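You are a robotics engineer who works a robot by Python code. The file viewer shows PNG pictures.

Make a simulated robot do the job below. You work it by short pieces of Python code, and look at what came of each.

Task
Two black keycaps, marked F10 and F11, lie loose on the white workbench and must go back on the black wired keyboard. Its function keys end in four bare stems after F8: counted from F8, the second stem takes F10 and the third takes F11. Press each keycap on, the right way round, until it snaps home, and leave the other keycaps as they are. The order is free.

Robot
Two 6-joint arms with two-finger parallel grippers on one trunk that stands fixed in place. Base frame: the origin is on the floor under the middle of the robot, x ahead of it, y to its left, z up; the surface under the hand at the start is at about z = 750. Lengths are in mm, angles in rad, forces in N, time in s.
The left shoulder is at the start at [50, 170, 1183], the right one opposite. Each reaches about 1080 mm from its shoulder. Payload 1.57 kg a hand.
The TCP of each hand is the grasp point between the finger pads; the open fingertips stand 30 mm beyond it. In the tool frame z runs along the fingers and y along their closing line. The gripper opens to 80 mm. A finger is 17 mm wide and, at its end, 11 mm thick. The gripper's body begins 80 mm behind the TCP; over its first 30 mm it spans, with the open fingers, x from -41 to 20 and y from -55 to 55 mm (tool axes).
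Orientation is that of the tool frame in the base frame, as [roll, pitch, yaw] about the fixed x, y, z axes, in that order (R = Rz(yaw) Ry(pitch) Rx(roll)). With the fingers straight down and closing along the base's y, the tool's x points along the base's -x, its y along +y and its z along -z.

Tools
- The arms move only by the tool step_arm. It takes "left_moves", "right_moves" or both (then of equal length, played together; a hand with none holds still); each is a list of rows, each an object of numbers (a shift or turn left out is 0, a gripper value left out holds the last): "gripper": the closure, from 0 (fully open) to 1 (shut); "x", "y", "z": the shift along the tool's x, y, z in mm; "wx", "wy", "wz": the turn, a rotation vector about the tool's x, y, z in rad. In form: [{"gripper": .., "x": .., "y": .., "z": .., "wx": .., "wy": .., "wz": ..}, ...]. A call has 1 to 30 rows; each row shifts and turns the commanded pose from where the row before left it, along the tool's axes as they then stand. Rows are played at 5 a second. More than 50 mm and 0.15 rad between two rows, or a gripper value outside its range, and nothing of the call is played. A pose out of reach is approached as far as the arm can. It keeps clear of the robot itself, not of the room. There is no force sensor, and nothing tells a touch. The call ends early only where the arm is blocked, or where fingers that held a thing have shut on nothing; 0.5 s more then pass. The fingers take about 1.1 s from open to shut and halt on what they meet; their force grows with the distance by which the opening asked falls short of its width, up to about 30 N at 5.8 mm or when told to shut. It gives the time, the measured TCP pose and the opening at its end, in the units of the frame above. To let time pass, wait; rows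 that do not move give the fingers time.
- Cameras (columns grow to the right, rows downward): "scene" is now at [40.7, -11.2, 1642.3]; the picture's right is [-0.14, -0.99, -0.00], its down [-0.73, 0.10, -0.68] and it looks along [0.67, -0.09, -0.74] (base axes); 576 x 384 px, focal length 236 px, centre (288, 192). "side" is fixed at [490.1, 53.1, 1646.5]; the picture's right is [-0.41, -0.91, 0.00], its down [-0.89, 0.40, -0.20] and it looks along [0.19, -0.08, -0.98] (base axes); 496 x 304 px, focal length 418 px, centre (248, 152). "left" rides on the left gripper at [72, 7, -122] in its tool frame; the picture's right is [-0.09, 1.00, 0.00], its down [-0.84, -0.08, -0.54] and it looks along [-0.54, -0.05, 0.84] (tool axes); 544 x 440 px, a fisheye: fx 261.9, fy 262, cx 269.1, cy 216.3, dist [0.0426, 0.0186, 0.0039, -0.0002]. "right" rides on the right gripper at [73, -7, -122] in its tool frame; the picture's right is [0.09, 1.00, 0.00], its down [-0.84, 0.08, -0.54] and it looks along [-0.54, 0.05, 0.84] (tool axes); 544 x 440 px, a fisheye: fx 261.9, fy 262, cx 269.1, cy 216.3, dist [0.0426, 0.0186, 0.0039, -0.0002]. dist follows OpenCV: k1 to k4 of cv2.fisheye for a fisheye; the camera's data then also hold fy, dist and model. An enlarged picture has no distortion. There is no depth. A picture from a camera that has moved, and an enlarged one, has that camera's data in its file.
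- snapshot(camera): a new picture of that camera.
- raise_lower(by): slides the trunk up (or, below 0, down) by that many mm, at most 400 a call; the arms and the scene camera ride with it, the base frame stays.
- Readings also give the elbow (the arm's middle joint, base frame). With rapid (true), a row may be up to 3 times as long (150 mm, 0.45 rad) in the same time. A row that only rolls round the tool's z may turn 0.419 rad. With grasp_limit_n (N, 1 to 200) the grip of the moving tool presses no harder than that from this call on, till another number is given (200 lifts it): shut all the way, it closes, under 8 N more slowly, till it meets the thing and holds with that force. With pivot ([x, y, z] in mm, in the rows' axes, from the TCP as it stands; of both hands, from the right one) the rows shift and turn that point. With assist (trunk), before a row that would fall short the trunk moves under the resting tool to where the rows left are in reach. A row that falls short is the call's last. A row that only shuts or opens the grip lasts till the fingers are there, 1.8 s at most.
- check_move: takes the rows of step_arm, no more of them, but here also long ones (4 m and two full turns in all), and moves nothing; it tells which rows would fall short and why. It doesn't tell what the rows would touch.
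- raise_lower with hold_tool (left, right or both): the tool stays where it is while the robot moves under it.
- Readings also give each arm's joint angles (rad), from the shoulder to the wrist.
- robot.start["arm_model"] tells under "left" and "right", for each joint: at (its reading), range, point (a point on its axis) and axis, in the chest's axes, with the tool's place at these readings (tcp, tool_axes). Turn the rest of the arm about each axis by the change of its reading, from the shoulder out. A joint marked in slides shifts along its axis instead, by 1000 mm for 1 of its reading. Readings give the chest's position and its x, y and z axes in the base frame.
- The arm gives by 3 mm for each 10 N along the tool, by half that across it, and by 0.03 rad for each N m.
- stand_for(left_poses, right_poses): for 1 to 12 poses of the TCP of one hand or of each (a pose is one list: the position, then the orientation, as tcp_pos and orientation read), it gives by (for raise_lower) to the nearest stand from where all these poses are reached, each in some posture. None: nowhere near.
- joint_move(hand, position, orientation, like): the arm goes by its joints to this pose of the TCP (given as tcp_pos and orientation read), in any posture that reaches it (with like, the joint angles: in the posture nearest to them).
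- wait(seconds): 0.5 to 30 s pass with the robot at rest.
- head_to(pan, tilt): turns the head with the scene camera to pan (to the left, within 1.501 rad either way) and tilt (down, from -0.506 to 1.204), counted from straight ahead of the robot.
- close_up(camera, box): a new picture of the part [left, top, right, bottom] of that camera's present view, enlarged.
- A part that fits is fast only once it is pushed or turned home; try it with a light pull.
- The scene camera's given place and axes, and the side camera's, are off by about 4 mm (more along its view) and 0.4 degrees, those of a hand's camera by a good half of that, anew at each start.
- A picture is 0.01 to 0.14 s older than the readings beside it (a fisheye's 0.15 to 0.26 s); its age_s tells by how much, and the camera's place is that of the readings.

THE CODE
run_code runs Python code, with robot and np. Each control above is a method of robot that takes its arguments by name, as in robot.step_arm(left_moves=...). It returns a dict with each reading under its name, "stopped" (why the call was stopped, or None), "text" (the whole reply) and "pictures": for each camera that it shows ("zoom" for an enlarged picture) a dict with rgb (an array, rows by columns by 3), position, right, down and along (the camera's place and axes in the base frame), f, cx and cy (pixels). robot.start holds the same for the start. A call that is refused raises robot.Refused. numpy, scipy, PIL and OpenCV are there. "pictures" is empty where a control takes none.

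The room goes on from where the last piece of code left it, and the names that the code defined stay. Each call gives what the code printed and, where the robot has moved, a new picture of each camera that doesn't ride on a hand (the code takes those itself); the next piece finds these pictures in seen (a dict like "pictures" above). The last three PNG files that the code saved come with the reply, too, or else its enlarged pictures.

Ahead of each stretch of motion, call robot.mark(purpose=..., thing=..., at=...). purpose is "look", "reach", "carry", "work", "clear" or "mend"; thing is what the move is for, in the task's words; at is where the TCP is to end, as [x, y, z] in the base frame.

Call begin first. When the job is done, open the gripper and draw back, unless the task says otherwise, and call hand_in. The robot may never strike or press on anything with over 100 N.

Request:
begin()

```text
The code runs in /workdir/runs/start0.
t: 0.0
left_tcp_pos: [793.4, 170.4, 962.1]
left_orientation: [3.14, 0.0, 3.139]
left_grip_width: 80.1
left_joint angles: [0.0, 0.0, 0.159, 0.183, 0.0, -1.571, 0.0]
left_elbow: [692.9, 170.7, 1183.3]
right_tcp_pos: [709.0, -296.2, 962.1]
right_orientation: [-3.141, 0.001, -3.14]
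right_grip_width: 79.8
right_joint angles: [0.188, 0.0, 0.122, 0.147, 0.0, -1.571, -0.19]
right_elbow: [611.1, -276.4, 1183.8]
trunk travel left (down, up): [-688.0, 282.0]
chest position: [0.6, 0.1, 1181.8]
chest axes: [[1.0, 0.0004, -0.0008], [-0.0004, 1.0, 0.0002], [0.0008, -0.0002, 1.0]]
head pan, tilt: [-0.138, 0.829]
at 0 s; pictures: scene, side
```

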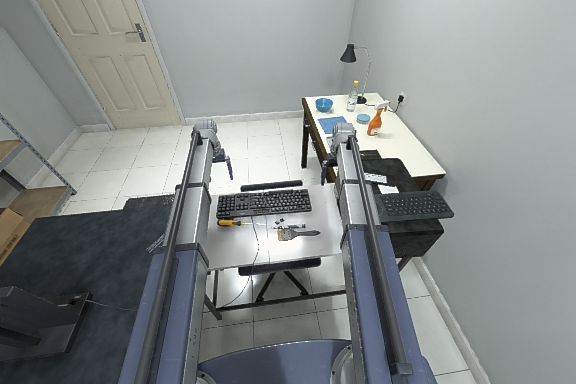

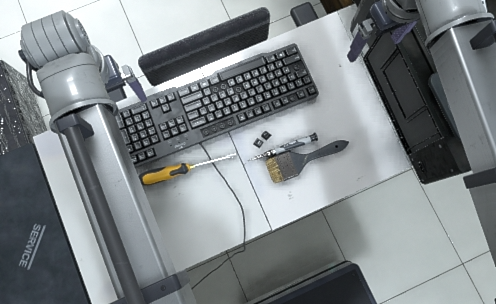

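```python
from PIL import Image
import json
def save(p,name,scale=1):
    im=Image.fromarray(p['rgb'].astype('uint8'))
    if scale!=1: im=im.resize((int(im.width*scale),int(im.height*scale)),Image.LANCZOS)
    im.save(name)
r=robot.close_up(camera='side',box=[110,30,330,190])
z1=r['pictures']['zoom']; print({k:v for k,v in z1.items() if k!='rgb'}, z1['rgb'].shape)
save(z1,'a.png')
r=robot.close_up(camera='side',box=[235,115,295,165])
z2=r['pictures']['zoom']; print({k:v for k,v in z2.items() if k!='rgb'}, z2['rgb'].shape)
save(z2,'b.png')
r=robot.close_up(camera='side',box=[180,95,260,150])
z3=r['pictures']['zoom']
save(z3,'c.png')
print(r['text'])
print(robot.start['arm_model'])
print(robot.start.keys())
```

```text
{'position': array([ 490.1,   53.1, 1646.5]), 'right': array([-0.407 , -0.9134,  0.    ]), 'down': array([-0.8941,  0.3984, -0.2048]), 'along': array([ 0.1871, -0.0834, -0.9788]), 'f': 793.5, 'cx': 301.2, 'cy': 231.8, 'age_s': 0.091} (304, 496, 3)
{'position': array([ 490.1,   53.1, 1646.5]), 'right': array([-0.407 , -0.9134,  0.    ]), 'down': array([-0.8941,  0.3984, -0.2048]), 'along': array([ 0.1871, -0.0834, -0.9788]), 'f': 2539.1, 'cx': 144.6, 'cy': 225.0, 'age_s': 0.091} (304, 496, 3)
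5.53 times; it has an f, cx and cy of its own
{'left': {'at': [0.0, 0.0, 0.15882, 0.18378, 0.0, -1.5708, 0.0], 'range': [[-1.8675, 1.8675], [0.0, 0.0], [0.0, 0.24435], [0.0, 0.24435], [-2.86234, 2.86234], [-2.00713, 2.00713], [-3.00197, 3.00197]], 'point': [[49.1, 170.2, -109.3], [49.0, 170.2, 0.7], [487.8, 170.2, 1.1], [691.6, 170.2, 1.2], [691.6, 170.2, 1.2], [791.6, 170.2, 1.3], [791.7, 170.2, -63.7]], 'axis': [[-0.0008, 0.0002, 1.0], [0.0, 0.0, 0.0], [1.0, 0.0, 0.0008], [1.0, 0.0, 0.0008], [-1.0, 0.0, -0.0008], [0.0, -1.0, 0.0001], [-0.0008, 0.0001, 1.0]], 'slides': [False, False, True, True, False, False, False], 'tcp': [791.8, 170.2, -218.7], 'tool_axes': [[-1.0, 0.0, -0.0008], [0.0, 1.0, -0.0001], [0.0008, -0.0001, -1.0]]}, 'right': {'at': [0.18902, 0.0, 0.12252, 0.14748, 0.00017, -1.5701, -0.18954], 'range': [[-1.8675, 1.8675], [0.0, 0.0], [0.0, 0.24435], [0.0, 0.24435], [-2.86234, 2.86234], [-2.00713, 2.00713], [-3.00197, 3.00197]], 'point': [[49.1, -169.8, -109.2], [49.0, -169.8, 0.8], [444.3, -245.4, 1.1], [608.7, -276.9, 1.2], [608.7, -276.9, 1.2], [707.0, -295.7, 1.3], [707.1, -295.7, -63.7]], 'axis': [[0.0008, -0.0002, -1.0], [0.0, 0.0, 0.0], [0.9822, -0.188, 0.0008], [0.9822, -0.188, 0.0008], [0.9822, -0.188, 0.0008], [-0.188, -0.9822, -0.0002], [0.0016, -0.0001, -1.0]], 'slides': [False, False, True, True, False, False, False], 'tcp': [707.3, -295.7, -218.7], 'tool_axes': [[-1.0, -0.0005, -0.0016], [-0.0005, 1.0, -0.0001], [0.0016, -0.0001, -1.0]]}}
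dict_keys(['stopped', 'text', 't', 'left_tcp_pos', 'left_orientation', 'left_grip_width', 'left_joint angles', 'left_elbow', 'right_tcp_pos', 'right_orientation', 'right_grip_width', 'right_joint angles', 'right_elbow', 'trunk travel left (down, up)', 'chest position', 'chest axes', 'head pan, tilt', 'pictures', 'arm_model'])
at 0 s; pictures: a.png, b.png, c.png
```

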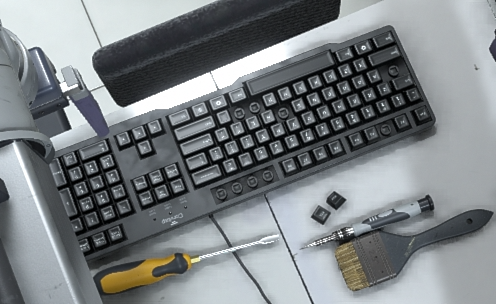

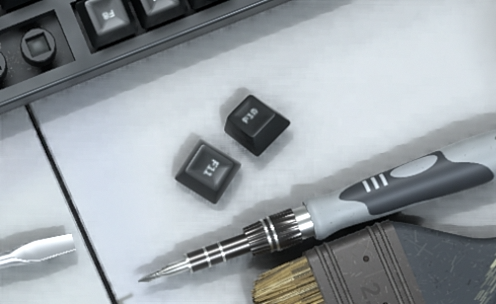

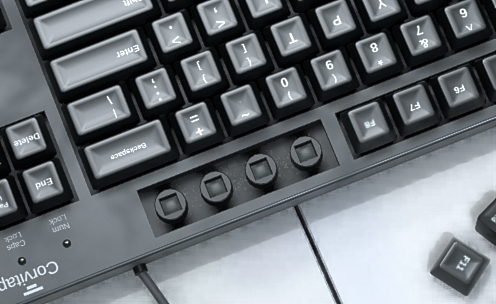

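```python
def zoom(cam,box,name=None,scale=2):
    r=robot.close_up(camera=cam,box=[float(b) for b in box]); p=r['pictures']['zoom']
    if name: save(p,name,scale)
    return p
def ray(p,u,v):
    d=p['along']+p['right']*(u-p['cx'])/p['f']+p['down']*(v-p['cy'])/p.get('fy',p['f'])
    return d/np.linalg.norm(d)
def onz(p,u,v,z):
    d=ray(p,u,v); return p['position']+d*(z-p['position'][2])/d[2]
def proj(p,X):
    d=np.asarray(X,float)-p['position']; w=d@p['along']
    return np.stack([p['cx']+p['f']*(d@p['right'])/w, p['cy']+p.get('fy',p['f'])*(d@p['down'])/w],-1)
sc=zoom('side',[246,125,278,152],'a.png',2)
print({k:v for k,v in sc.items() if k!='rgb'})
ss=zoom('side',[196,108,254,140],'b.png',2)
print({k:v for k,v in ss.items() if k!='rgb'})
hd=zoom('scene',[240,196,310,240],'c.png',2)
print({k:v for k,v in hd.items() if k!='rgb'})
```

```text
{'position': array([ 490.1,   53.1, 1646.5]), 'right': array([-0.407 , -0.9134,  0.    ]), 'down': array([-0.8941,  0.3984, -0.2048]), 'along': array([ 0.1871, -0.0834, -0.9788]), 'f': 4702.1, 'cx': 90.4, 'cy': 304.0, 'age_s': 0.091}
{'position': array([ 490.1,   53.1, 1646.5]), 'right': array([-0.407 , -0.9134,  0.    ]), 'down': array([-0.8941,  0.3984, -0.2048]), 'along': array([ 0.1871, -0.0834, -0.9788]), 'f': 3571.3, 'cx': 444.7, 'cy': 391.4, 'age_s': 0.091}
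{'position': array([  40.7,  -11.2, 1642.3]), 'right': array([-1.363e-01, -9.907e-01, -1.000e-04]), 'down': array([-0.7308,  0.1006, -0.6751]), 'along': array([ 0.6688, -0.092 , -0.7377]), 'f': 1942.3, 'cx': 395.0, 'cy': -21.9, 'age_s': 0.034}
at 0 s; pictures: a.png, b.png, c.png
```

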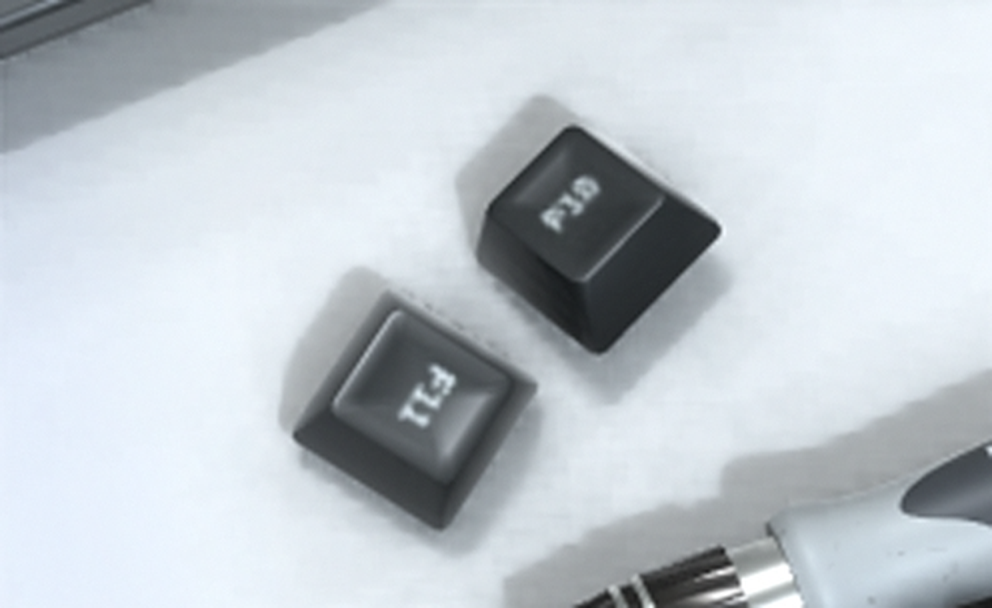

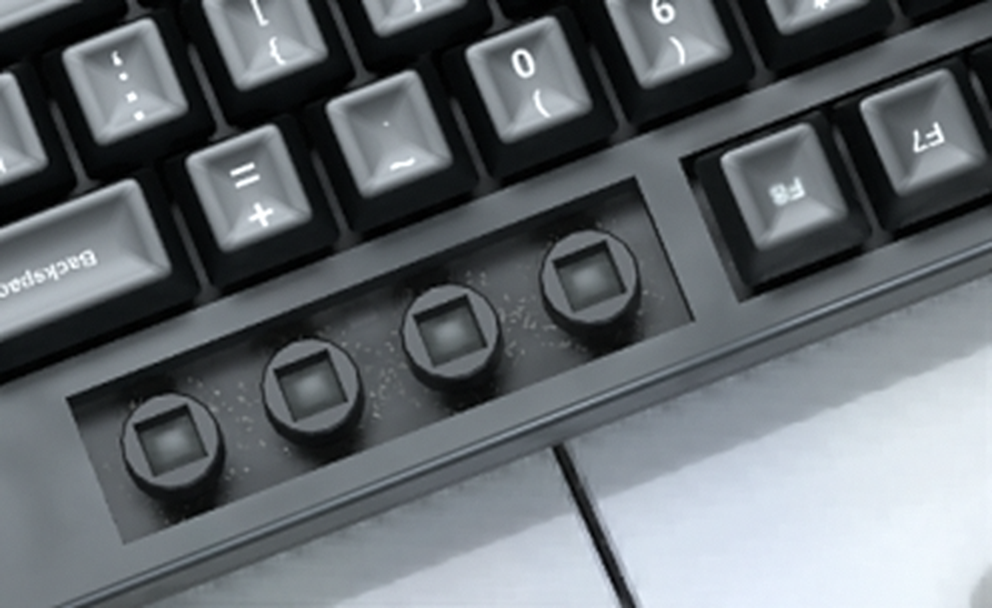

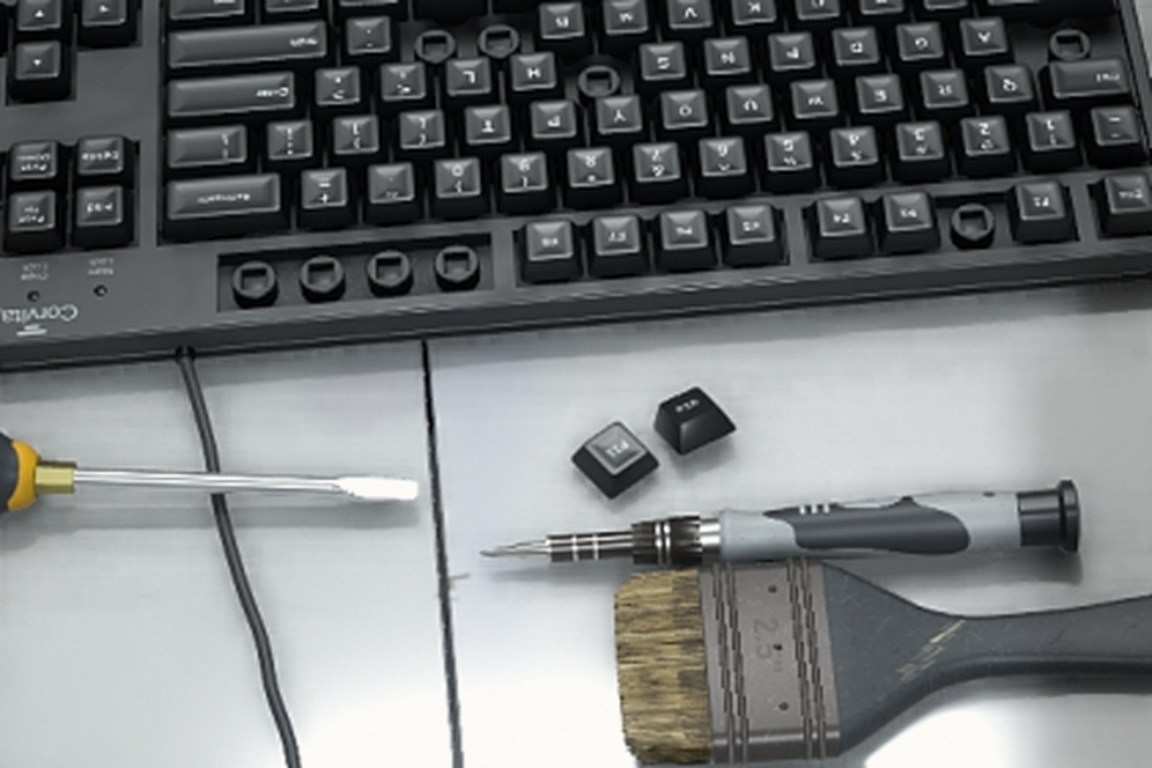

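```python
r=robot.snapshot(camera='left'); pl=r['pictures']['left']; save(pl,'a.png',2); print({k:v for k,v in pl.items() if k!='rgb'})
r=robot.snapshot(camera='right'); pr=r['pictures']['right']; save(pr,'b.png',2); print({k:v for k,v in pr.items() if k!='rgb'})
print(r['text'])
```

```text
{'position': array([ 721.3,  177.7, 1083.9]), 'right': array([9.050e-02, 9.959e-01, 2.000e-04]), 'down': array([ 0.8377, -0.0762,  0.5409]), 'along': array([ 0.5386, -0.0487, -0.8412]), 'f': 261.9, 'cx': 269.1, 'cy': 216.3, 'fy': 262.0, 'dist': array([ 0.0426,  0.0186,  0.0039, -0.0002]), 'model': 'fisheye', 'age_s': 0.257}
{'position': array([ 637.4, -303.3, 1084. ]), 'right': array([-0.0925,  0.9957,  0.0013]), 'down': array([0.8371, 0.077 , 0.5416]), 'along': array([ 0.5391,  0.0512, -0.8407]), 'f': 261.9, 'cx': 269.1, 'cy': 216.3, 'fy': 262.0, 'dist': array([ 0.0426,  0.0186,  0.0039, -0.0002]), 'model': 'fisheye', 'age_s': 0.209}
taken
at 0 s; pictures: a.png, b.png
```

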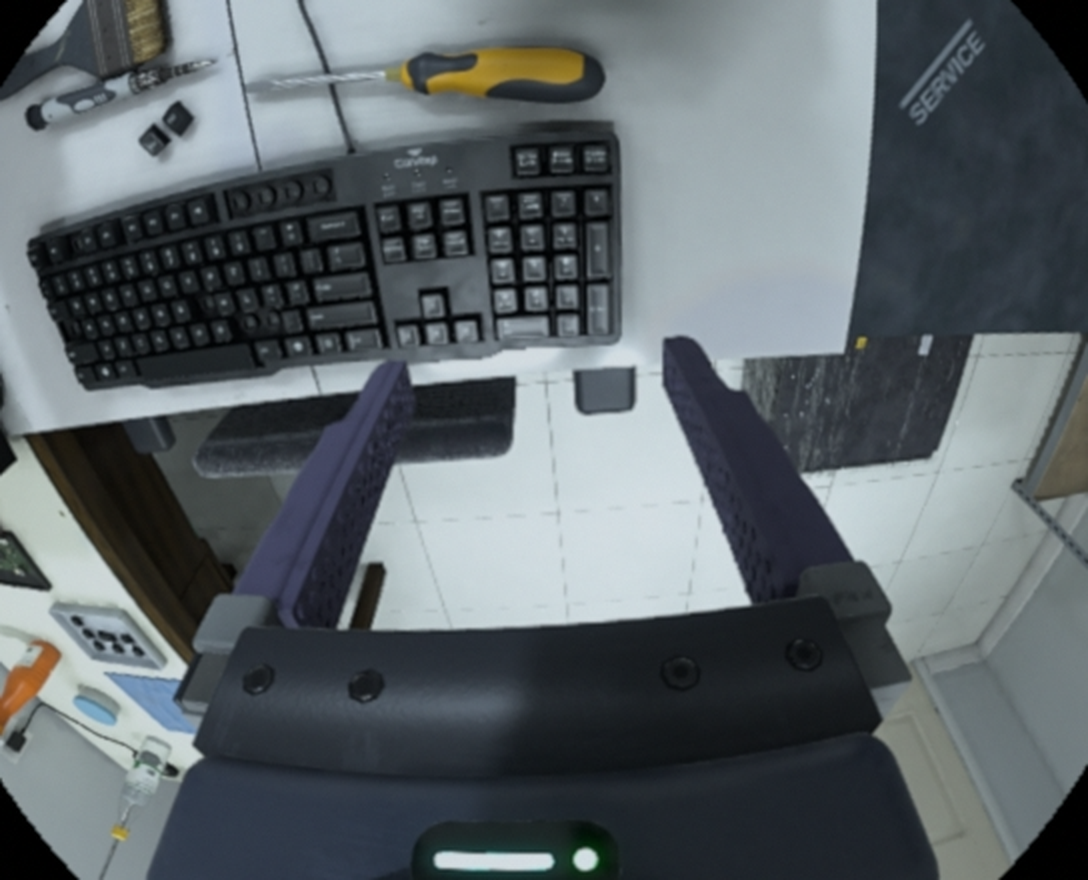

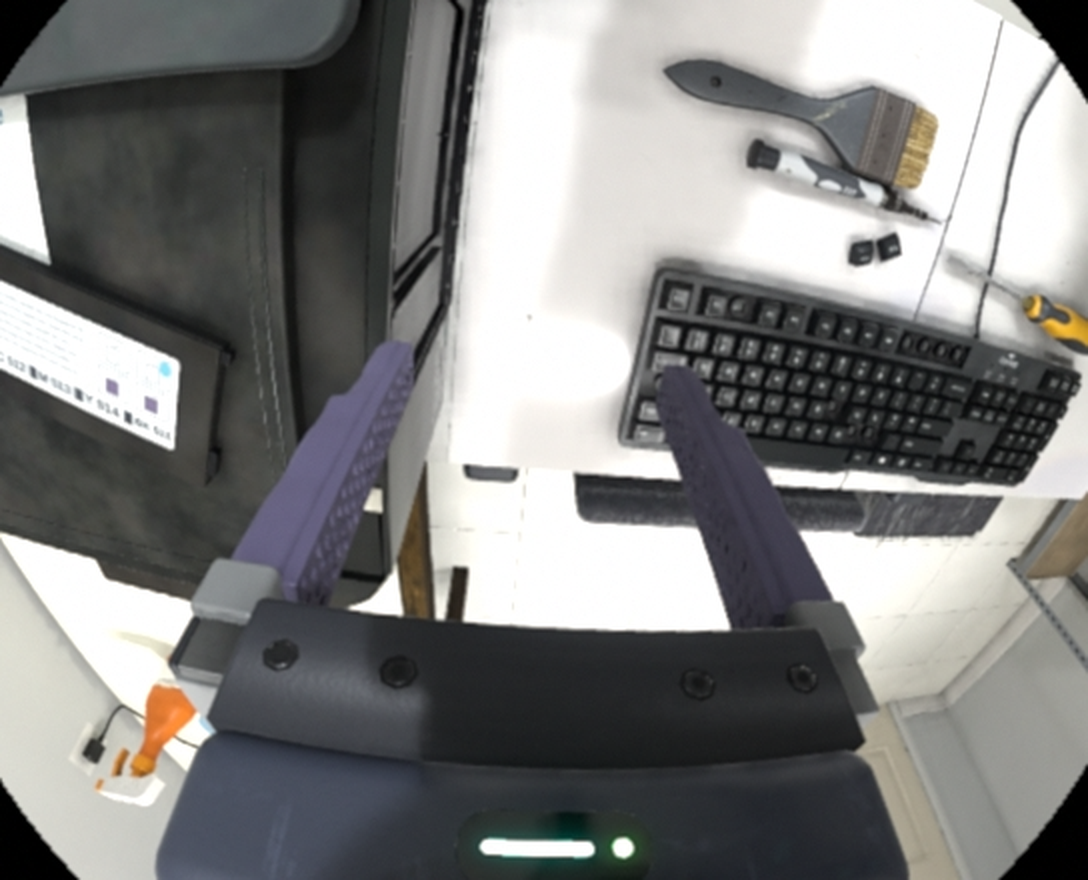

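```python
def info(p): print({k:(np.round(v,4).tolist() if isinstance(v,np.ndarray) else v) for k,v in p.items() if k!='rgb'}, p['rgb'].shape)
lc=zoom('left',[60,44,106,84],'a.png',2); info(lc)
rc=zoom('right',[415,105,461,145],'b.png',2); info(rc)
hc=zoom('scene',[272,215,288,228],'c.png',2); info(hc)
```

```text
{'position': [721.3, 177.7, 1083.9], 'right': [0.0905, 0.9959, 0.0002], 'down': [0.8377, -0.0762, 0.5409], 'along': [0.5386, -0.0487, -0.8412], 'f': 1442.4, 'cx': 1643.2, 'cy': 1394.4, 'age_s': 0.257} (544, 544, 3)
{'position': [637.4, -303.3, 1084.0], 'right': [-0.0925, 0.9957, 0.0013], 'down': [0.8371, 0.077, 0.5416], 'along': [0.5391, 0.0512, -0.8407], 'f': 1849.2, 'cx': -1158.0, 'cy': 1047.7, 'age_s': 0.209} (544, 544, 3)
{'position': [40.7, -11.2, 1642.3], 'right': [-0.1363, -0.9907, -0.0001], 'down': [-0.7308, 0.1006, -0.6751], 'along': [0.6688, -0.092, -0.7377], 'f': 3776.8, 'cx': 416.0, 'cy': -280.0, 'age_s': 0.034} (384, 576, 3)
at 0 s; pictures: a.png, b.png, c.png
```

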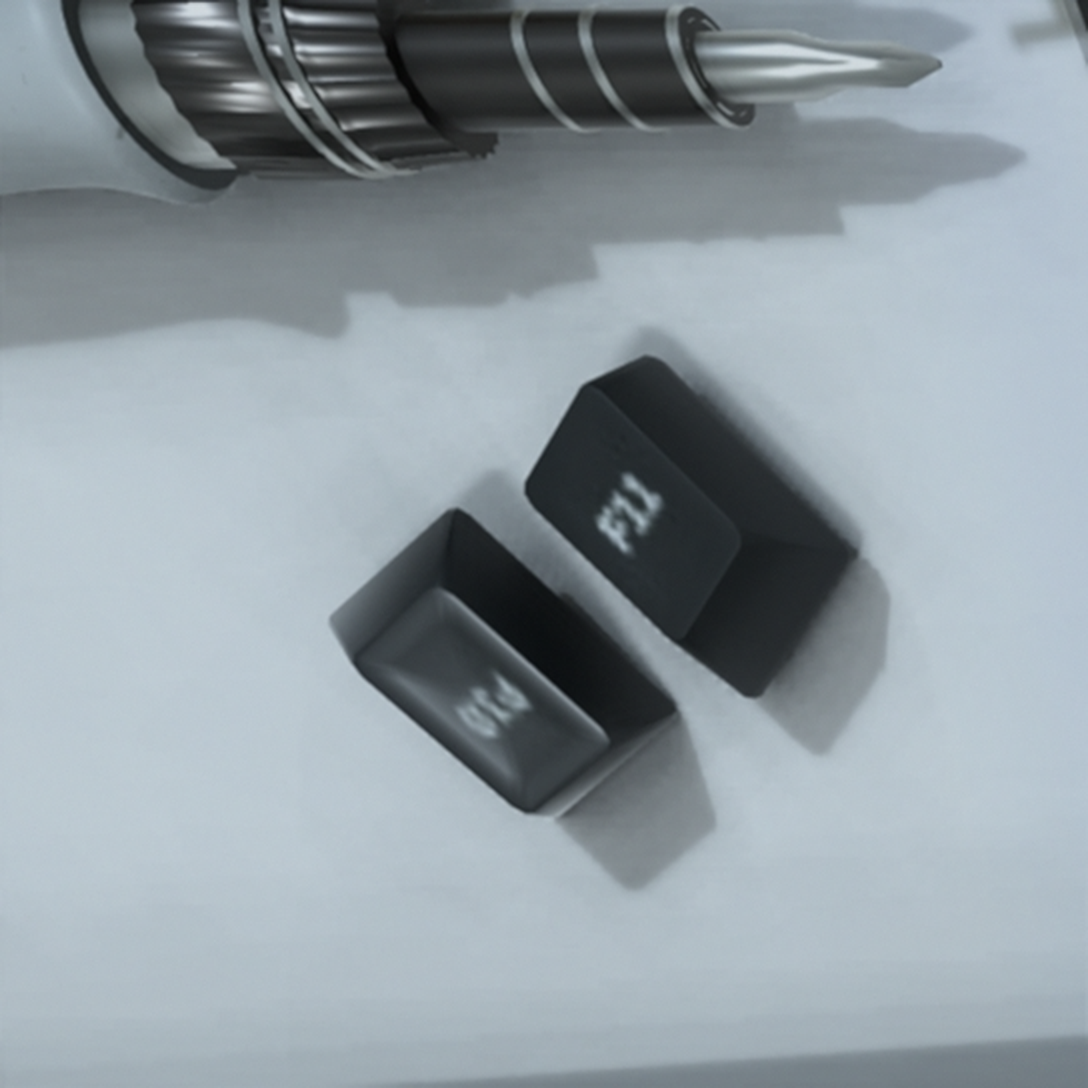

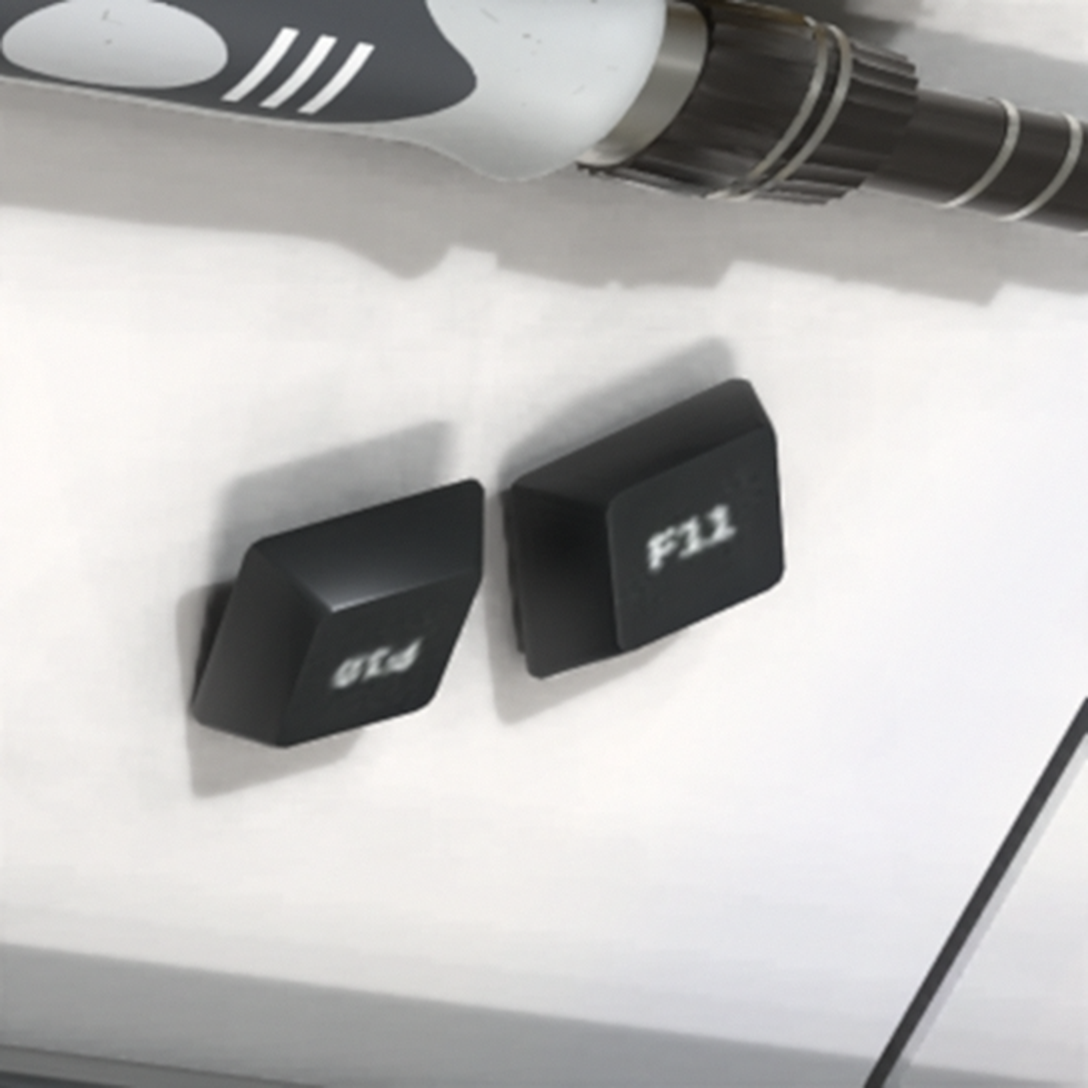

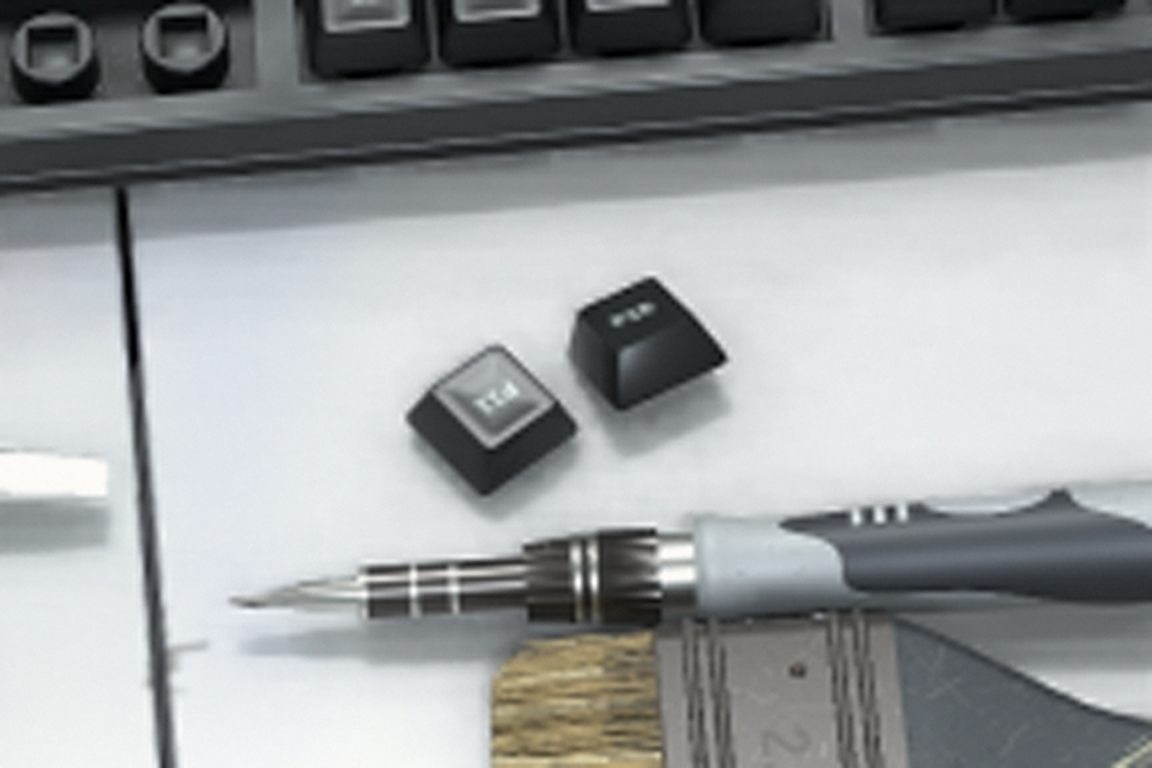

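```python
ls=zoom('left',[88,72,172,122],'a.png',2); info(ls)
rs=zoom('right',[426,152,488,192],'b.png',2); info(rs)
hs=zoom('scene',[252,207,280,217],'c.png',2); info(hs)
```

```text
{'position': [721.3, 177.7, 1083.9], 'right': [0.0905, 0.9959, 0.0002], 'down': [0.8377, -0.0762, 0.5409], 'along': [0.5386, -0.0487, -0.8412], 'f': 1118.8, 'cx': 993.4, 'cy': 885.5, 'age_s': 0.257} (544, 544, 3)
{'position': [637.4, -303.3, 1084.0], 'right': [-0.0925, 0.9957, 0.0013], 'down': [0.8371, 0.077, 0.5416], 'along': [0.5391, 0.0512, -0.8407], 'f': 1377.7, 'cx': -923.2, 'cy': 558.6, 'age_s': 0.209} (544, 544, 3)
{'position': [40.7, -11.2, 1642.3], 'right': [-0.1363, -0.9907, -0.0001], 'down': [-0.7308, 0.1006, -0.6751], 'along': [0.6688, -0.092, -0.7377], 'f': 3776.8, 'cx': 640.0, 'cy': -128.0, 'age_s': 0.034} (384, 576, 3)
at 0 s; pictures: a.png, b.png, c.png
```

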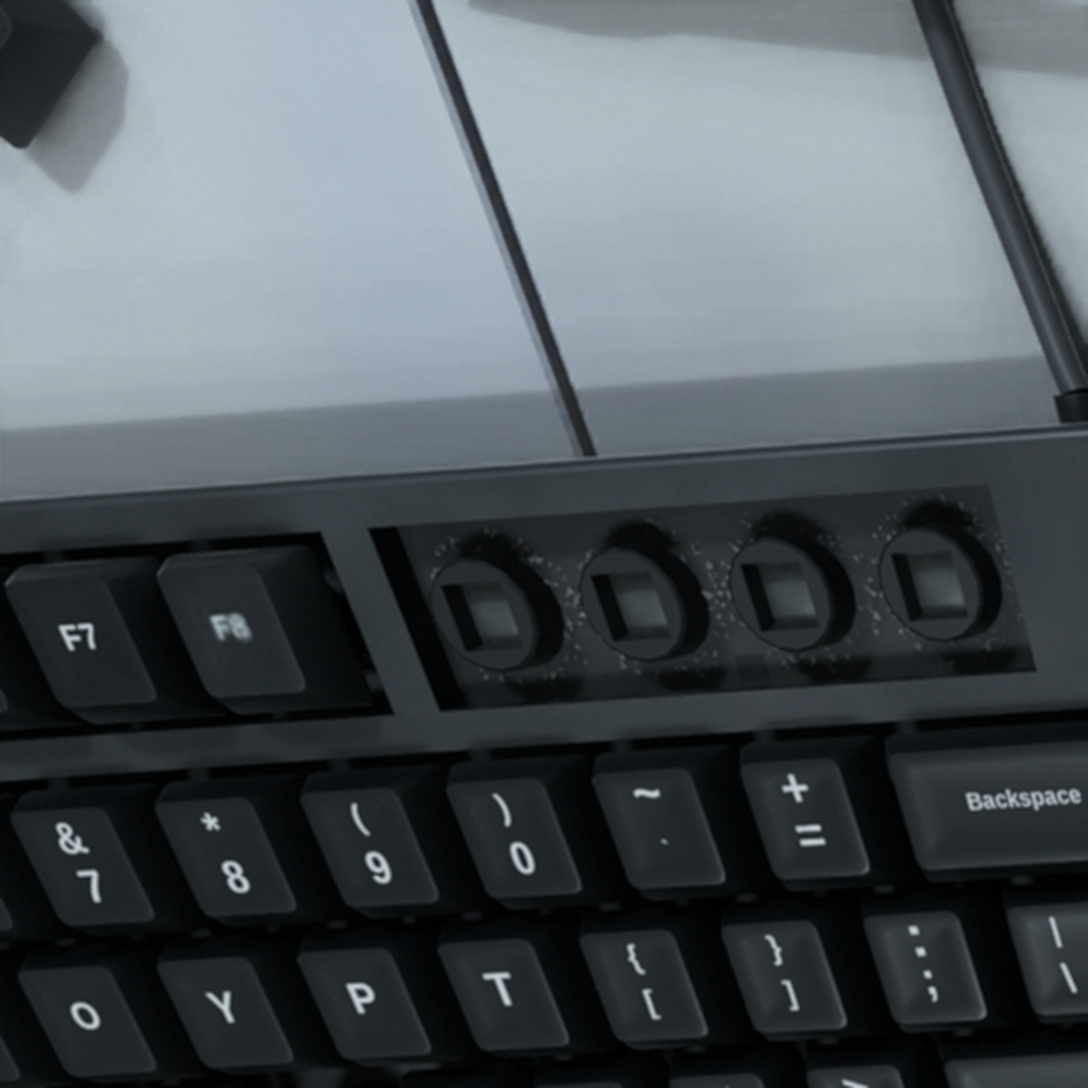

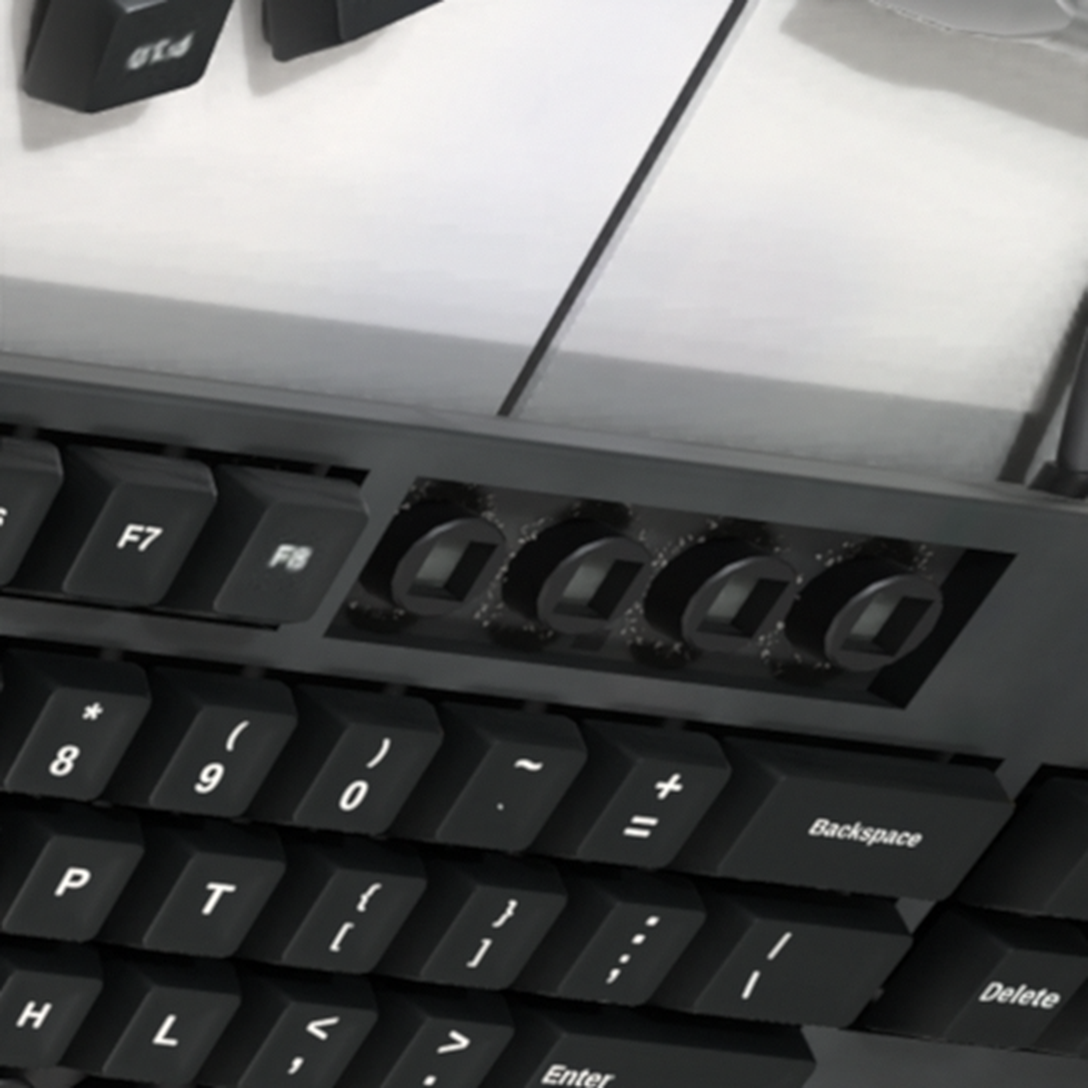

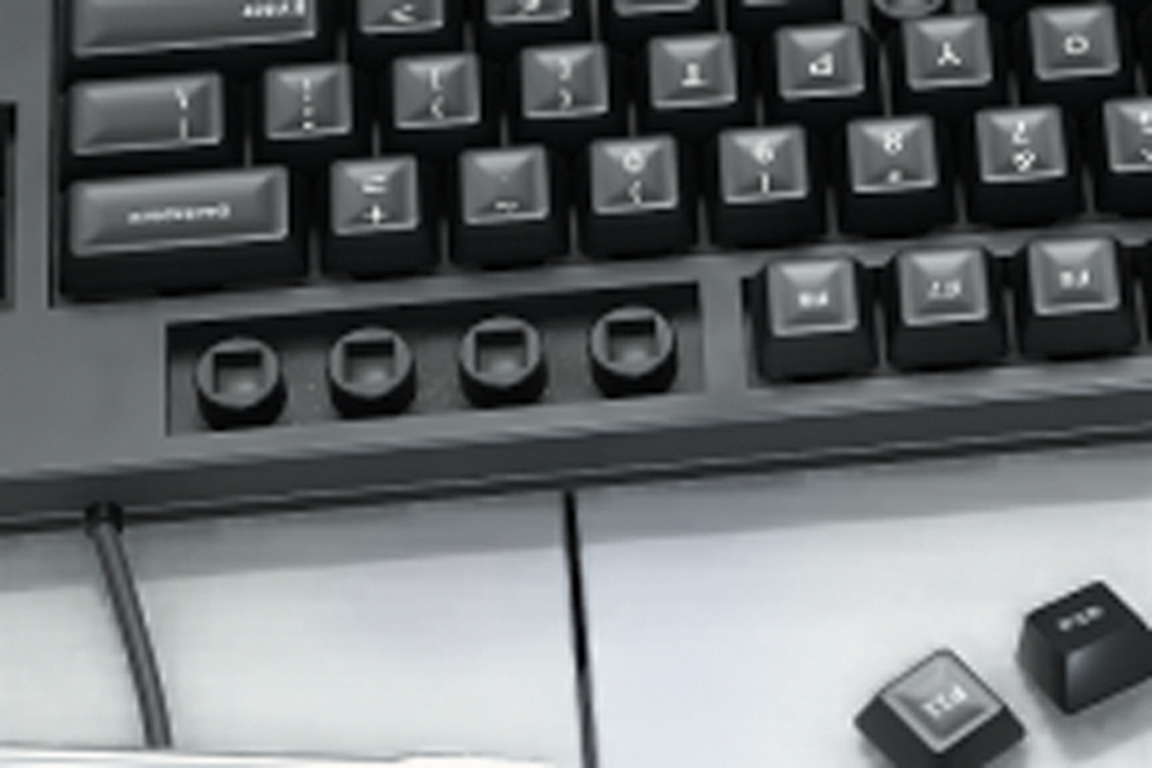

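```python
from scipy.optimize import least_squares
from scipy.spatial.transform import Rotation as Rot
obs=[]
def add(cam,p,d):
    for k,(u,v) in d.items(): obs.append((cam,p,k,u/2,v/2))
add('side',sc,{'11bBL':(385,290),'11bTL':(540,382),'11bTR':(443,532),'11bBR':(291,436),'11tBL':(393,308),'11tTL':(512,375),'11tTR':(447,485),'11tBR':(330,407),
 '10tTR':(572,122),'10tBR':(665,197),'10tBL':(583,283),'10tTL':(487,208),'10bBR':(724,232),'10bBL':(599,357),'10bTL':(474,255)})
add('left',lc,{'11tTR':(588,383),'11tTL':(522,490),'11tBL':(680,642),'11tBR':(745,537),'11bTR':(652,353),'11bBR':(860,552),'11bBL':(755,701),
 '10tBL':(441,585),'10tBR':(353,662),'10tTR':(530,816),'10tTL':(612,742),'10bBL':(457,505),'10bBR':(328,622),'10bTL':(682,710),'10bTR':(552,820)})
add('right',rc,{'11tTL':(610,495),'11tTR':(775,425),'11tBR':(786,582),'11tBL':(620,655),'11bTL':(512,480),'11bTR':(746,376),'11bBL':(532,682),
 '10tBL':(483,572),'10tBR':(328,610),'10tTR':(280,750),'10tTL':(428,708),'10bBL':(482,477),'10bBR':(252,543),'10bTR':(190,715)})
add('scene',hc,{'11tBL':(497,343),'11tTL':(556,402),'11tTR':(492,450),'11tBR':(433,387),'11bTL':(581,428),'11bTR':(485,498),'11bBR':(404,417),
 '10tTR':(654,275),'10tBR':(692,315),'10tBL':(620,348),'10tTL':(578,307),'10bBR':(730,360),'10bBL':(620,412),'10bTL':(568,355)})
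add('side',ss,{'A':(694,320),'B':(636,176),'C':(124,545),'D':(66,397),'s2D':(414,312),'s2B':(468,294),'s2A':(487,352),'s2C':(432,370),'plus':(261,214),'F8':(787,192),'F7':(928,138),'tick':(386,124)})
add('left',ls,{'A':(369,528),'B':(441,711),'C':(989,485),'D':(1037,671),'s2A':(591,574),'s2C':(648,571),'s2D':(671,637),'s2B':(614,640),'plus':(795,788),'F8':(230,627),'F7':(78,637),'tick':(664,842)})
add('right',rs,{'A':(416,477),'B':(323,636),'C':(1018,554),'D':(908,708),'s2C':(646,563),'s2D':(611,619),'s2B':(557,612),'plus':(669,786),'F8':(289,557),'F7':(140,538),'tick':(501,805)})
add('scene',hs,{'A':(705,392),'B':(698,282),'C':(168,436),'D':(165,324),'plus':(374,214),'F8':(813,298),'F7':(944,289)})
def tri(lst):
    A=np.zeros((3,3));b=np.zeros(3)
    for p,u,v in lst:
        d=ray(p,u,v);M=np.eye(3)-np.outer(d,d);A+=M;b+=M@p['position']
    return np.linalg.solve(A,b)
names=sorted({o[2] for o in obs}); cams=['side','scene','left','right']
X0=np.array([tri([(o[1],o[3],o[4]) for o in obs if o[2]==n]) for n in names])
def corr(p,c):
    q=dict(p);R=Rot.from_rotvec(c[3:]).as_matrix()
    q['position']=p['position']+c[:3]
    for k in('right','down','along'):q[k]=R@p[k]
    return q
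def res(x):
    C=x[:24].reshape(4,6);X=x[24:].reshape(-1,3);r=[]
    for cam,p,k,u,v in obs:
        r+=list((proj(corr(p,C[cams.index(cam)]),X[names.index(k)])-[u,v])/1.2)
    for i in range(4):
        s=1 if i<2 else .55
        r+=list(C[i,:3]/(3*s))+list(C[i,3:]/(0.005*s))
    return np.array(r)
s=least_squares(res,np.r_[np.zeros(24),X0.ravel()],x_scale='jac')
C0=s.x[:24].reshape(4,6);P=dict(zip(names,s.x[24:].reshape(-1,3)))
np.set_printoptions(precision=3,suppress=True,linewidth=150)
print(C0,np.sqrt(np.mean(s.fun**2)))
for n in names:print(n,P[n].round(1))
```

```text
[[-0.251  0.193  1.471  0.001 -0.     0.001]
 [ 2.987 -0.269 -1.254 -0.002 -0.002 -0.001]
 [ 0.653  0.89  -0.896  0.001  0.    -0.001]
 [-1.481 -0.867  0.831  0.001 -0.001  0.003]] 0.5809614434250957
10bBL [666.8 -68.9 756.9]
10bBR [673.5 -85.5 757. ]
10bTL [682.1 -62.8 750.1]
10bTR [688.6 -79.6 750.1]
10tBL [673.  -69.6 762.8]
10tBR [677.4 -80.6 762.8]
10tTL [684.6 -64.9 757.8]
10tTR [689.1 -76.  757.7]
11bBL [682.3 -53.4 752.8]
11bBR [672.7 -38.5 752.1]
11bTL [667.3 -63.2 752.7]
11bTR [657.7 -48.4 752.9]
11tBL [678.5 -52.6 760.1]
11tBR [671.9 -42.4 760.5]
11tTL [667.1 -60.1 760.4]
11tTR [660.5 -49.8 760.4]
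A [724.  -22.7 766.3]
B [744.5 -23.3 766.4]
C [726.3  55.4 766.5]
D [746.9  54.8 766.8]
F7 [731.8 -58.7 774.7]
F8 [732.5 -39.6 774.5]
plus [756.8  22.8 774.8]
s2A [730.9   3.2 767.1]
s2B [738.6   2.8 767.4]
s2C [731.5  10.4 767.1]
s2D [738.9  10.  767.4]
tick [761.4   3.5 774.6]
at 0 s; pictures: none, as the robot has not moved
```

```python
f1=zoom('right',[160,160,230,230],'a.png',1.5); info(f1)
f2=zoom('right',[310,170,380,240],'b.png',1.5); info(f2)
f3=zoom('side',[335,10,395,70],None); info(f3)
f4=zoom('side',[100,50,160,110],None); info(f4)
f5=zoom('scene',[310,155,346,190],None); info(f5)
f6=zoom('scene',[210,150,246,185],None); info(f6)
def mosaic(ps,name,cols=2,scale=1):
    h=max(p['rgb'].shape[0] for p in ps);w=max(p['rgb'].shape[1] for p in ps)
    rows=(len(ps)+cols-1)//cols
    M=np.zeros((rows*h,cols*w,3),'uint8')
    for i,p in enumerate(ps):
        a=p['rgb'];M[(i//cols)*h:(i//cols)*h+a.shape[0],(i%cols)*w:(i%cols)*w+a.shape[1]]=a
    save({'rgb':M},name,scale)
mosaic([f3,f4,f5,f6],'c.png',2,1.3)
```

```text
{'position': [637.4, -303.3, 1084.0], 'right': [-0.0925, 0.9957, 0.0013], 'down': [0.8371, 0.077, 0.5416], 'along': [0.5391, 0.0512, -0.8407], 'f': 1849.2, 'cx': 822.2, 'cy': 433.0, 'age_s': 0.209} (544, 544, 3)
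{'position': [637.4, -303.3, 1084.0], 'right': [-0.0925, 0.9957, 0.0013], 'down': [0.8371, 0.077, 0.5416], 'along': [0.5391, 0.0512, -0.8407], 'f': 1855.2, 'cx': -292.5, 'cy': 357.8, 'age_s': 0.209} (544, 544, 3)
{'position': [490.1, 53.1, 1646.5], 'right': [-0.407, -0.9134, 0.0], 'down': [-0.8941, 0.3984, -0.2048], 'along': [0.1871, -0.0834, -0.9788], 'f': 2115.9, 'cx': -344.8, 'cy': 719.5, 'age_s': 0.091} (304, 496, 3)
{'position': [490.1, 53.1, 1646.5], 'right': [-0.407, -0.9134, 0.0], 'down': [-0.8941, 0.3984, -0.2048], 'along': [0.1871, -0.0834, -0.9788], 'f': 2115.9, 'cx': 845.9, 'cy': 516.8, 'age_s': 0.091} (304, 496, 3)
{'position': [40.7, -11.2, 1642.3], 'right': [-0.1363, -0.9907, -0.0001], 'down': [-0.7308, 0.1006, -0.6751], 'along': [0.6688, -0.092, -0.7377], 'f': 2589.8, 'cx': -150.9, 'cy': 405.9, 'age_s': 0.034} (384, 576, 3)
{'position': [40.7, -11.2, 1642.3], 'right': [-0.1363, -0.9907, -0.0001], 'down': [-0.7308, 0.1006, -0.6751], 'along': [0.6688, -0.092, -0.7377], 'f': 2589.8, 'cx': 946.3, 'cy': 460.8, 'age_s': 0.034} (384, 576, 3)
at 0 s; pictures: a.png, b.png, c.png
```

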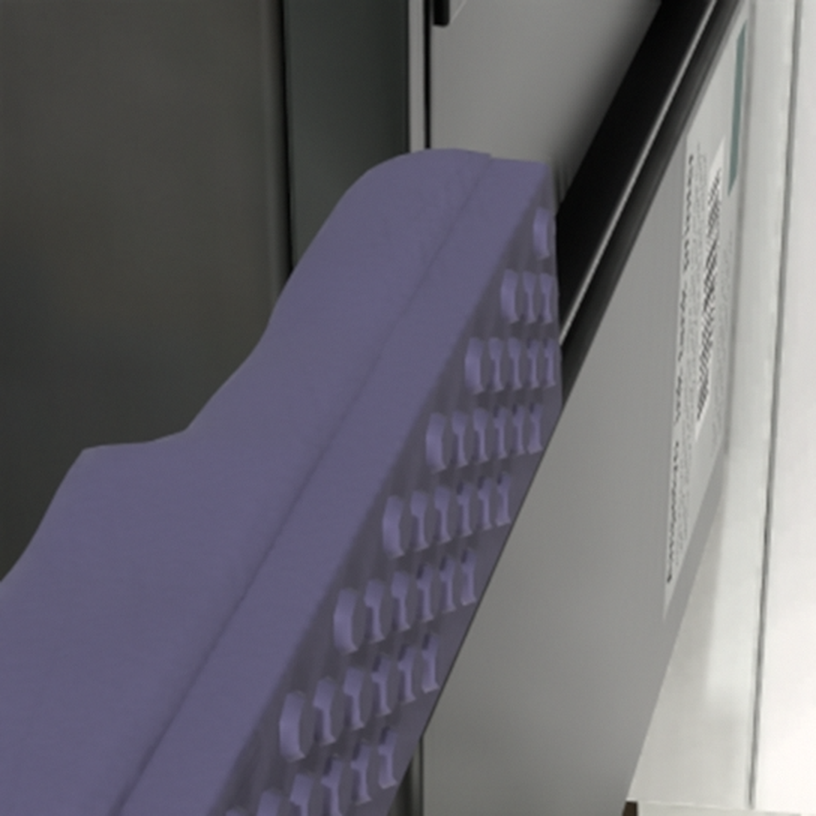

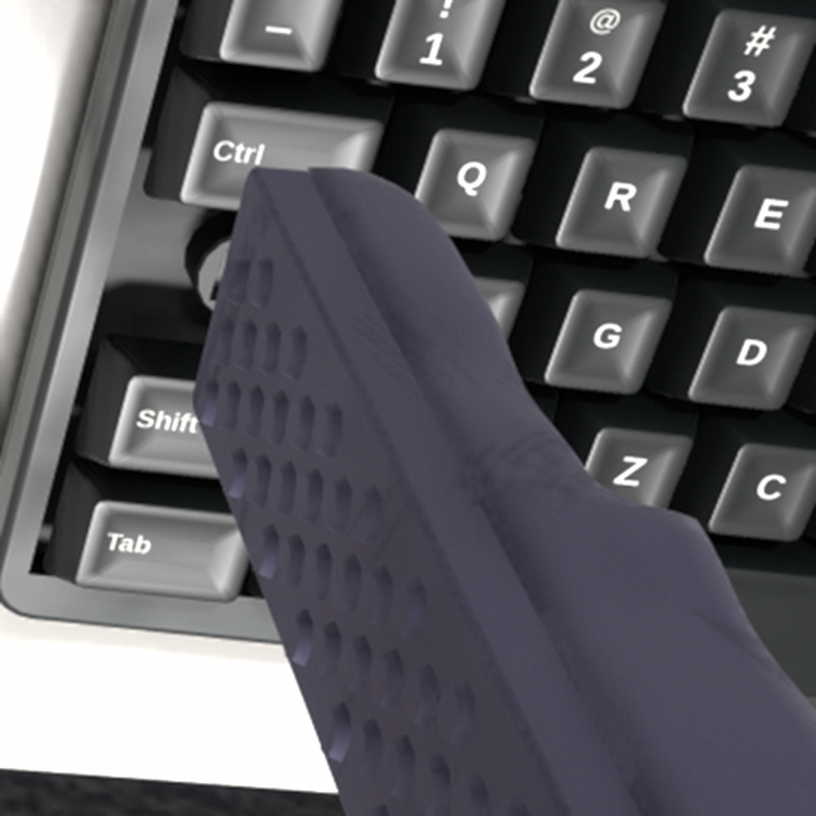

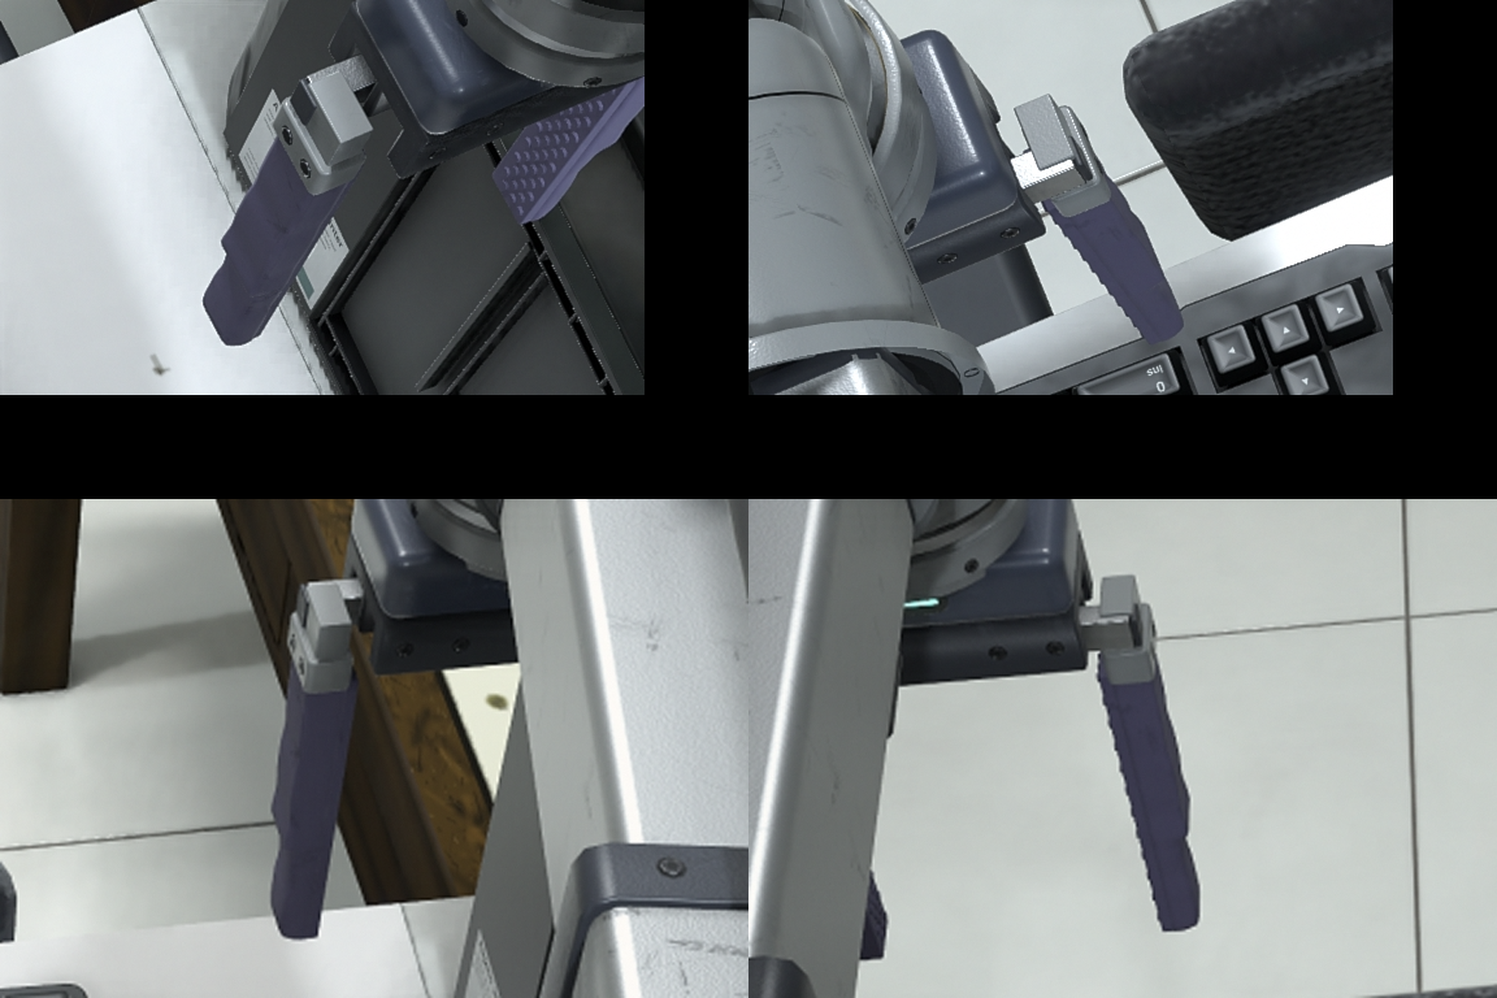

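```python
for rows in ([{'z':20}],[{'z':60}],[{'y':240,'x':40,'z':175}],[{'y':240,'x':40},{'wx':0.4},{'wy':0.4},{'wz':2.0}]):
    try:
        r=robot.check_move(right_moves=rows); print(rows,r['text'])
    except Exception as e: print(e)
print(robot.stand_for(right_poses=[[670,-51,785,3.1416,0,3.1416]])['text'])
def RT(r,h):
    return Rot.from_euler('xyz',r[h+'_orientation']).as_matrix(), np.array(r[h+'_tcp_pos'],float)
Rr,tr=RT(robot.start,'right')
print(robot.start['right_tcp_pos'],robot.start['right_orientation'])
def totool(p,R,t):
    q=dict(p);q['position']=R.T@(p['position']-t)
    for k in('right','down','along'):q[k]=R.T@p[k]
    return q
def onplane(p,u,v,n,c):
    d=ray(p,u,v);n=np.array(n,float);return p['position']+d*(c-p['position']@n)/(d@n)
q1=totool(f1,Rr,tr);q2=totool(f2,Rr,tr);info(q1)
for q,pts in((q1,[(551,163),(563,400),(490,157),(420,150),(365,172),(320,225)]),(q2,[(254,168),(193,403),(308,170),(370,173),(420,205),(470,280)])):
    for u,v in pts: print((u,v),onplane(q,u/1.5,v/1.5,[0,0,1],30),onplane(q,u/1.5,v/1.5,[1,0,0],8.5))
```

```text
[{'z': 20}] right hand would fall short: row 1 (row 1: the arm can't take that pose from this posture; short by 20.0 mm and 0.0 rad; no clear posture reaches the last pose from here; with assist the robot looks for a place from which the rows are in reach)
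[{'z': 60}] right hand would fall short: row 1 (row 1: the arm can't take that pose from this posture; short by 60.0 mm and 0.0 rad; no clear posture reaches the last pose from here; with assist the robot looks for a place from which the rows are in reach)
[{'y': 240, 'x': 40, 'z': 175}] right hand would fall short: row 1 (row 1: the arm can't take that pose from this posture; short by 298.0 mm and 0.0 rad; no clear posture reaches the last pose from here; with assist the robot looks for a place from which the rows are in reach)
[{'y': 240, 'x': 40}, {'wx': 0.4}, {'wy': 0.4}, {'wz': 2.0}] right hand would fall short: row 2, 3, 4 (row 2: the arm can't take that pose from this posture; short by 1.0 mm and 0.332 rad; no clear posture reaches the last pose from here; with assist the robot looks for a place from which the rows are in reach)
by: None
[709.0, -296.2, 962.1] [-3.141, 0.001, -3.14]
{'position': [71.4893, -7.0582, -121.9674], 'right': [0.0909, 0.9958, -0.002], 'down': [-0.8378, 0.0753, -0.5408], 'along': [-0.5383, 0.0508, 0.8412], 'f': 1849.2, 'cx': 822.2, 'cy': 433.0, 'age_s': 0.209} (544, 544, 3)
(551, 163) [  4.35  -40.701  30.   ] [  8.5   -38.621  20.607]
(563, 400) [-11.286 -40.613  30.   ] [  8.5   -32.592  -6.325]
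(490, 157) [  4.407 -44.233  30.   ] [  8.5   -41.964  20.727]
(420, 150) [  4.479 -48.274  30.   ] [  8.5   -45.801  20.88 ]
(365, 172) [  2.801 -51.574  30.   ] [  8.5   -47.88   17.391]
(320, 225) [ -0.838 -54.488  30.   ] [  8.5   -48.365  10.381]
(254, 168) [ 4.079 41.039 30.   ] [ 8.5   37.885 20.034]
(193, 403) [-12.223  40.859  30.   ] [ 8.5   28.997 -7.619]
(308, 170) [ 4.241 44.291 30.   ] [ 8.5   41.039 20.376]
(370, 173) [ 4.382 48.04  30.   ] [ 8.5   44.659 20.675]
(420, 205) [ 2.575 51.57  30.   ] [ 8.5   46.53  16.935]
(470, 280) [-2.13  55.932 30.   ] [ 8.5   46.837  8.057]
at 0 s; pictures: scene, side
```

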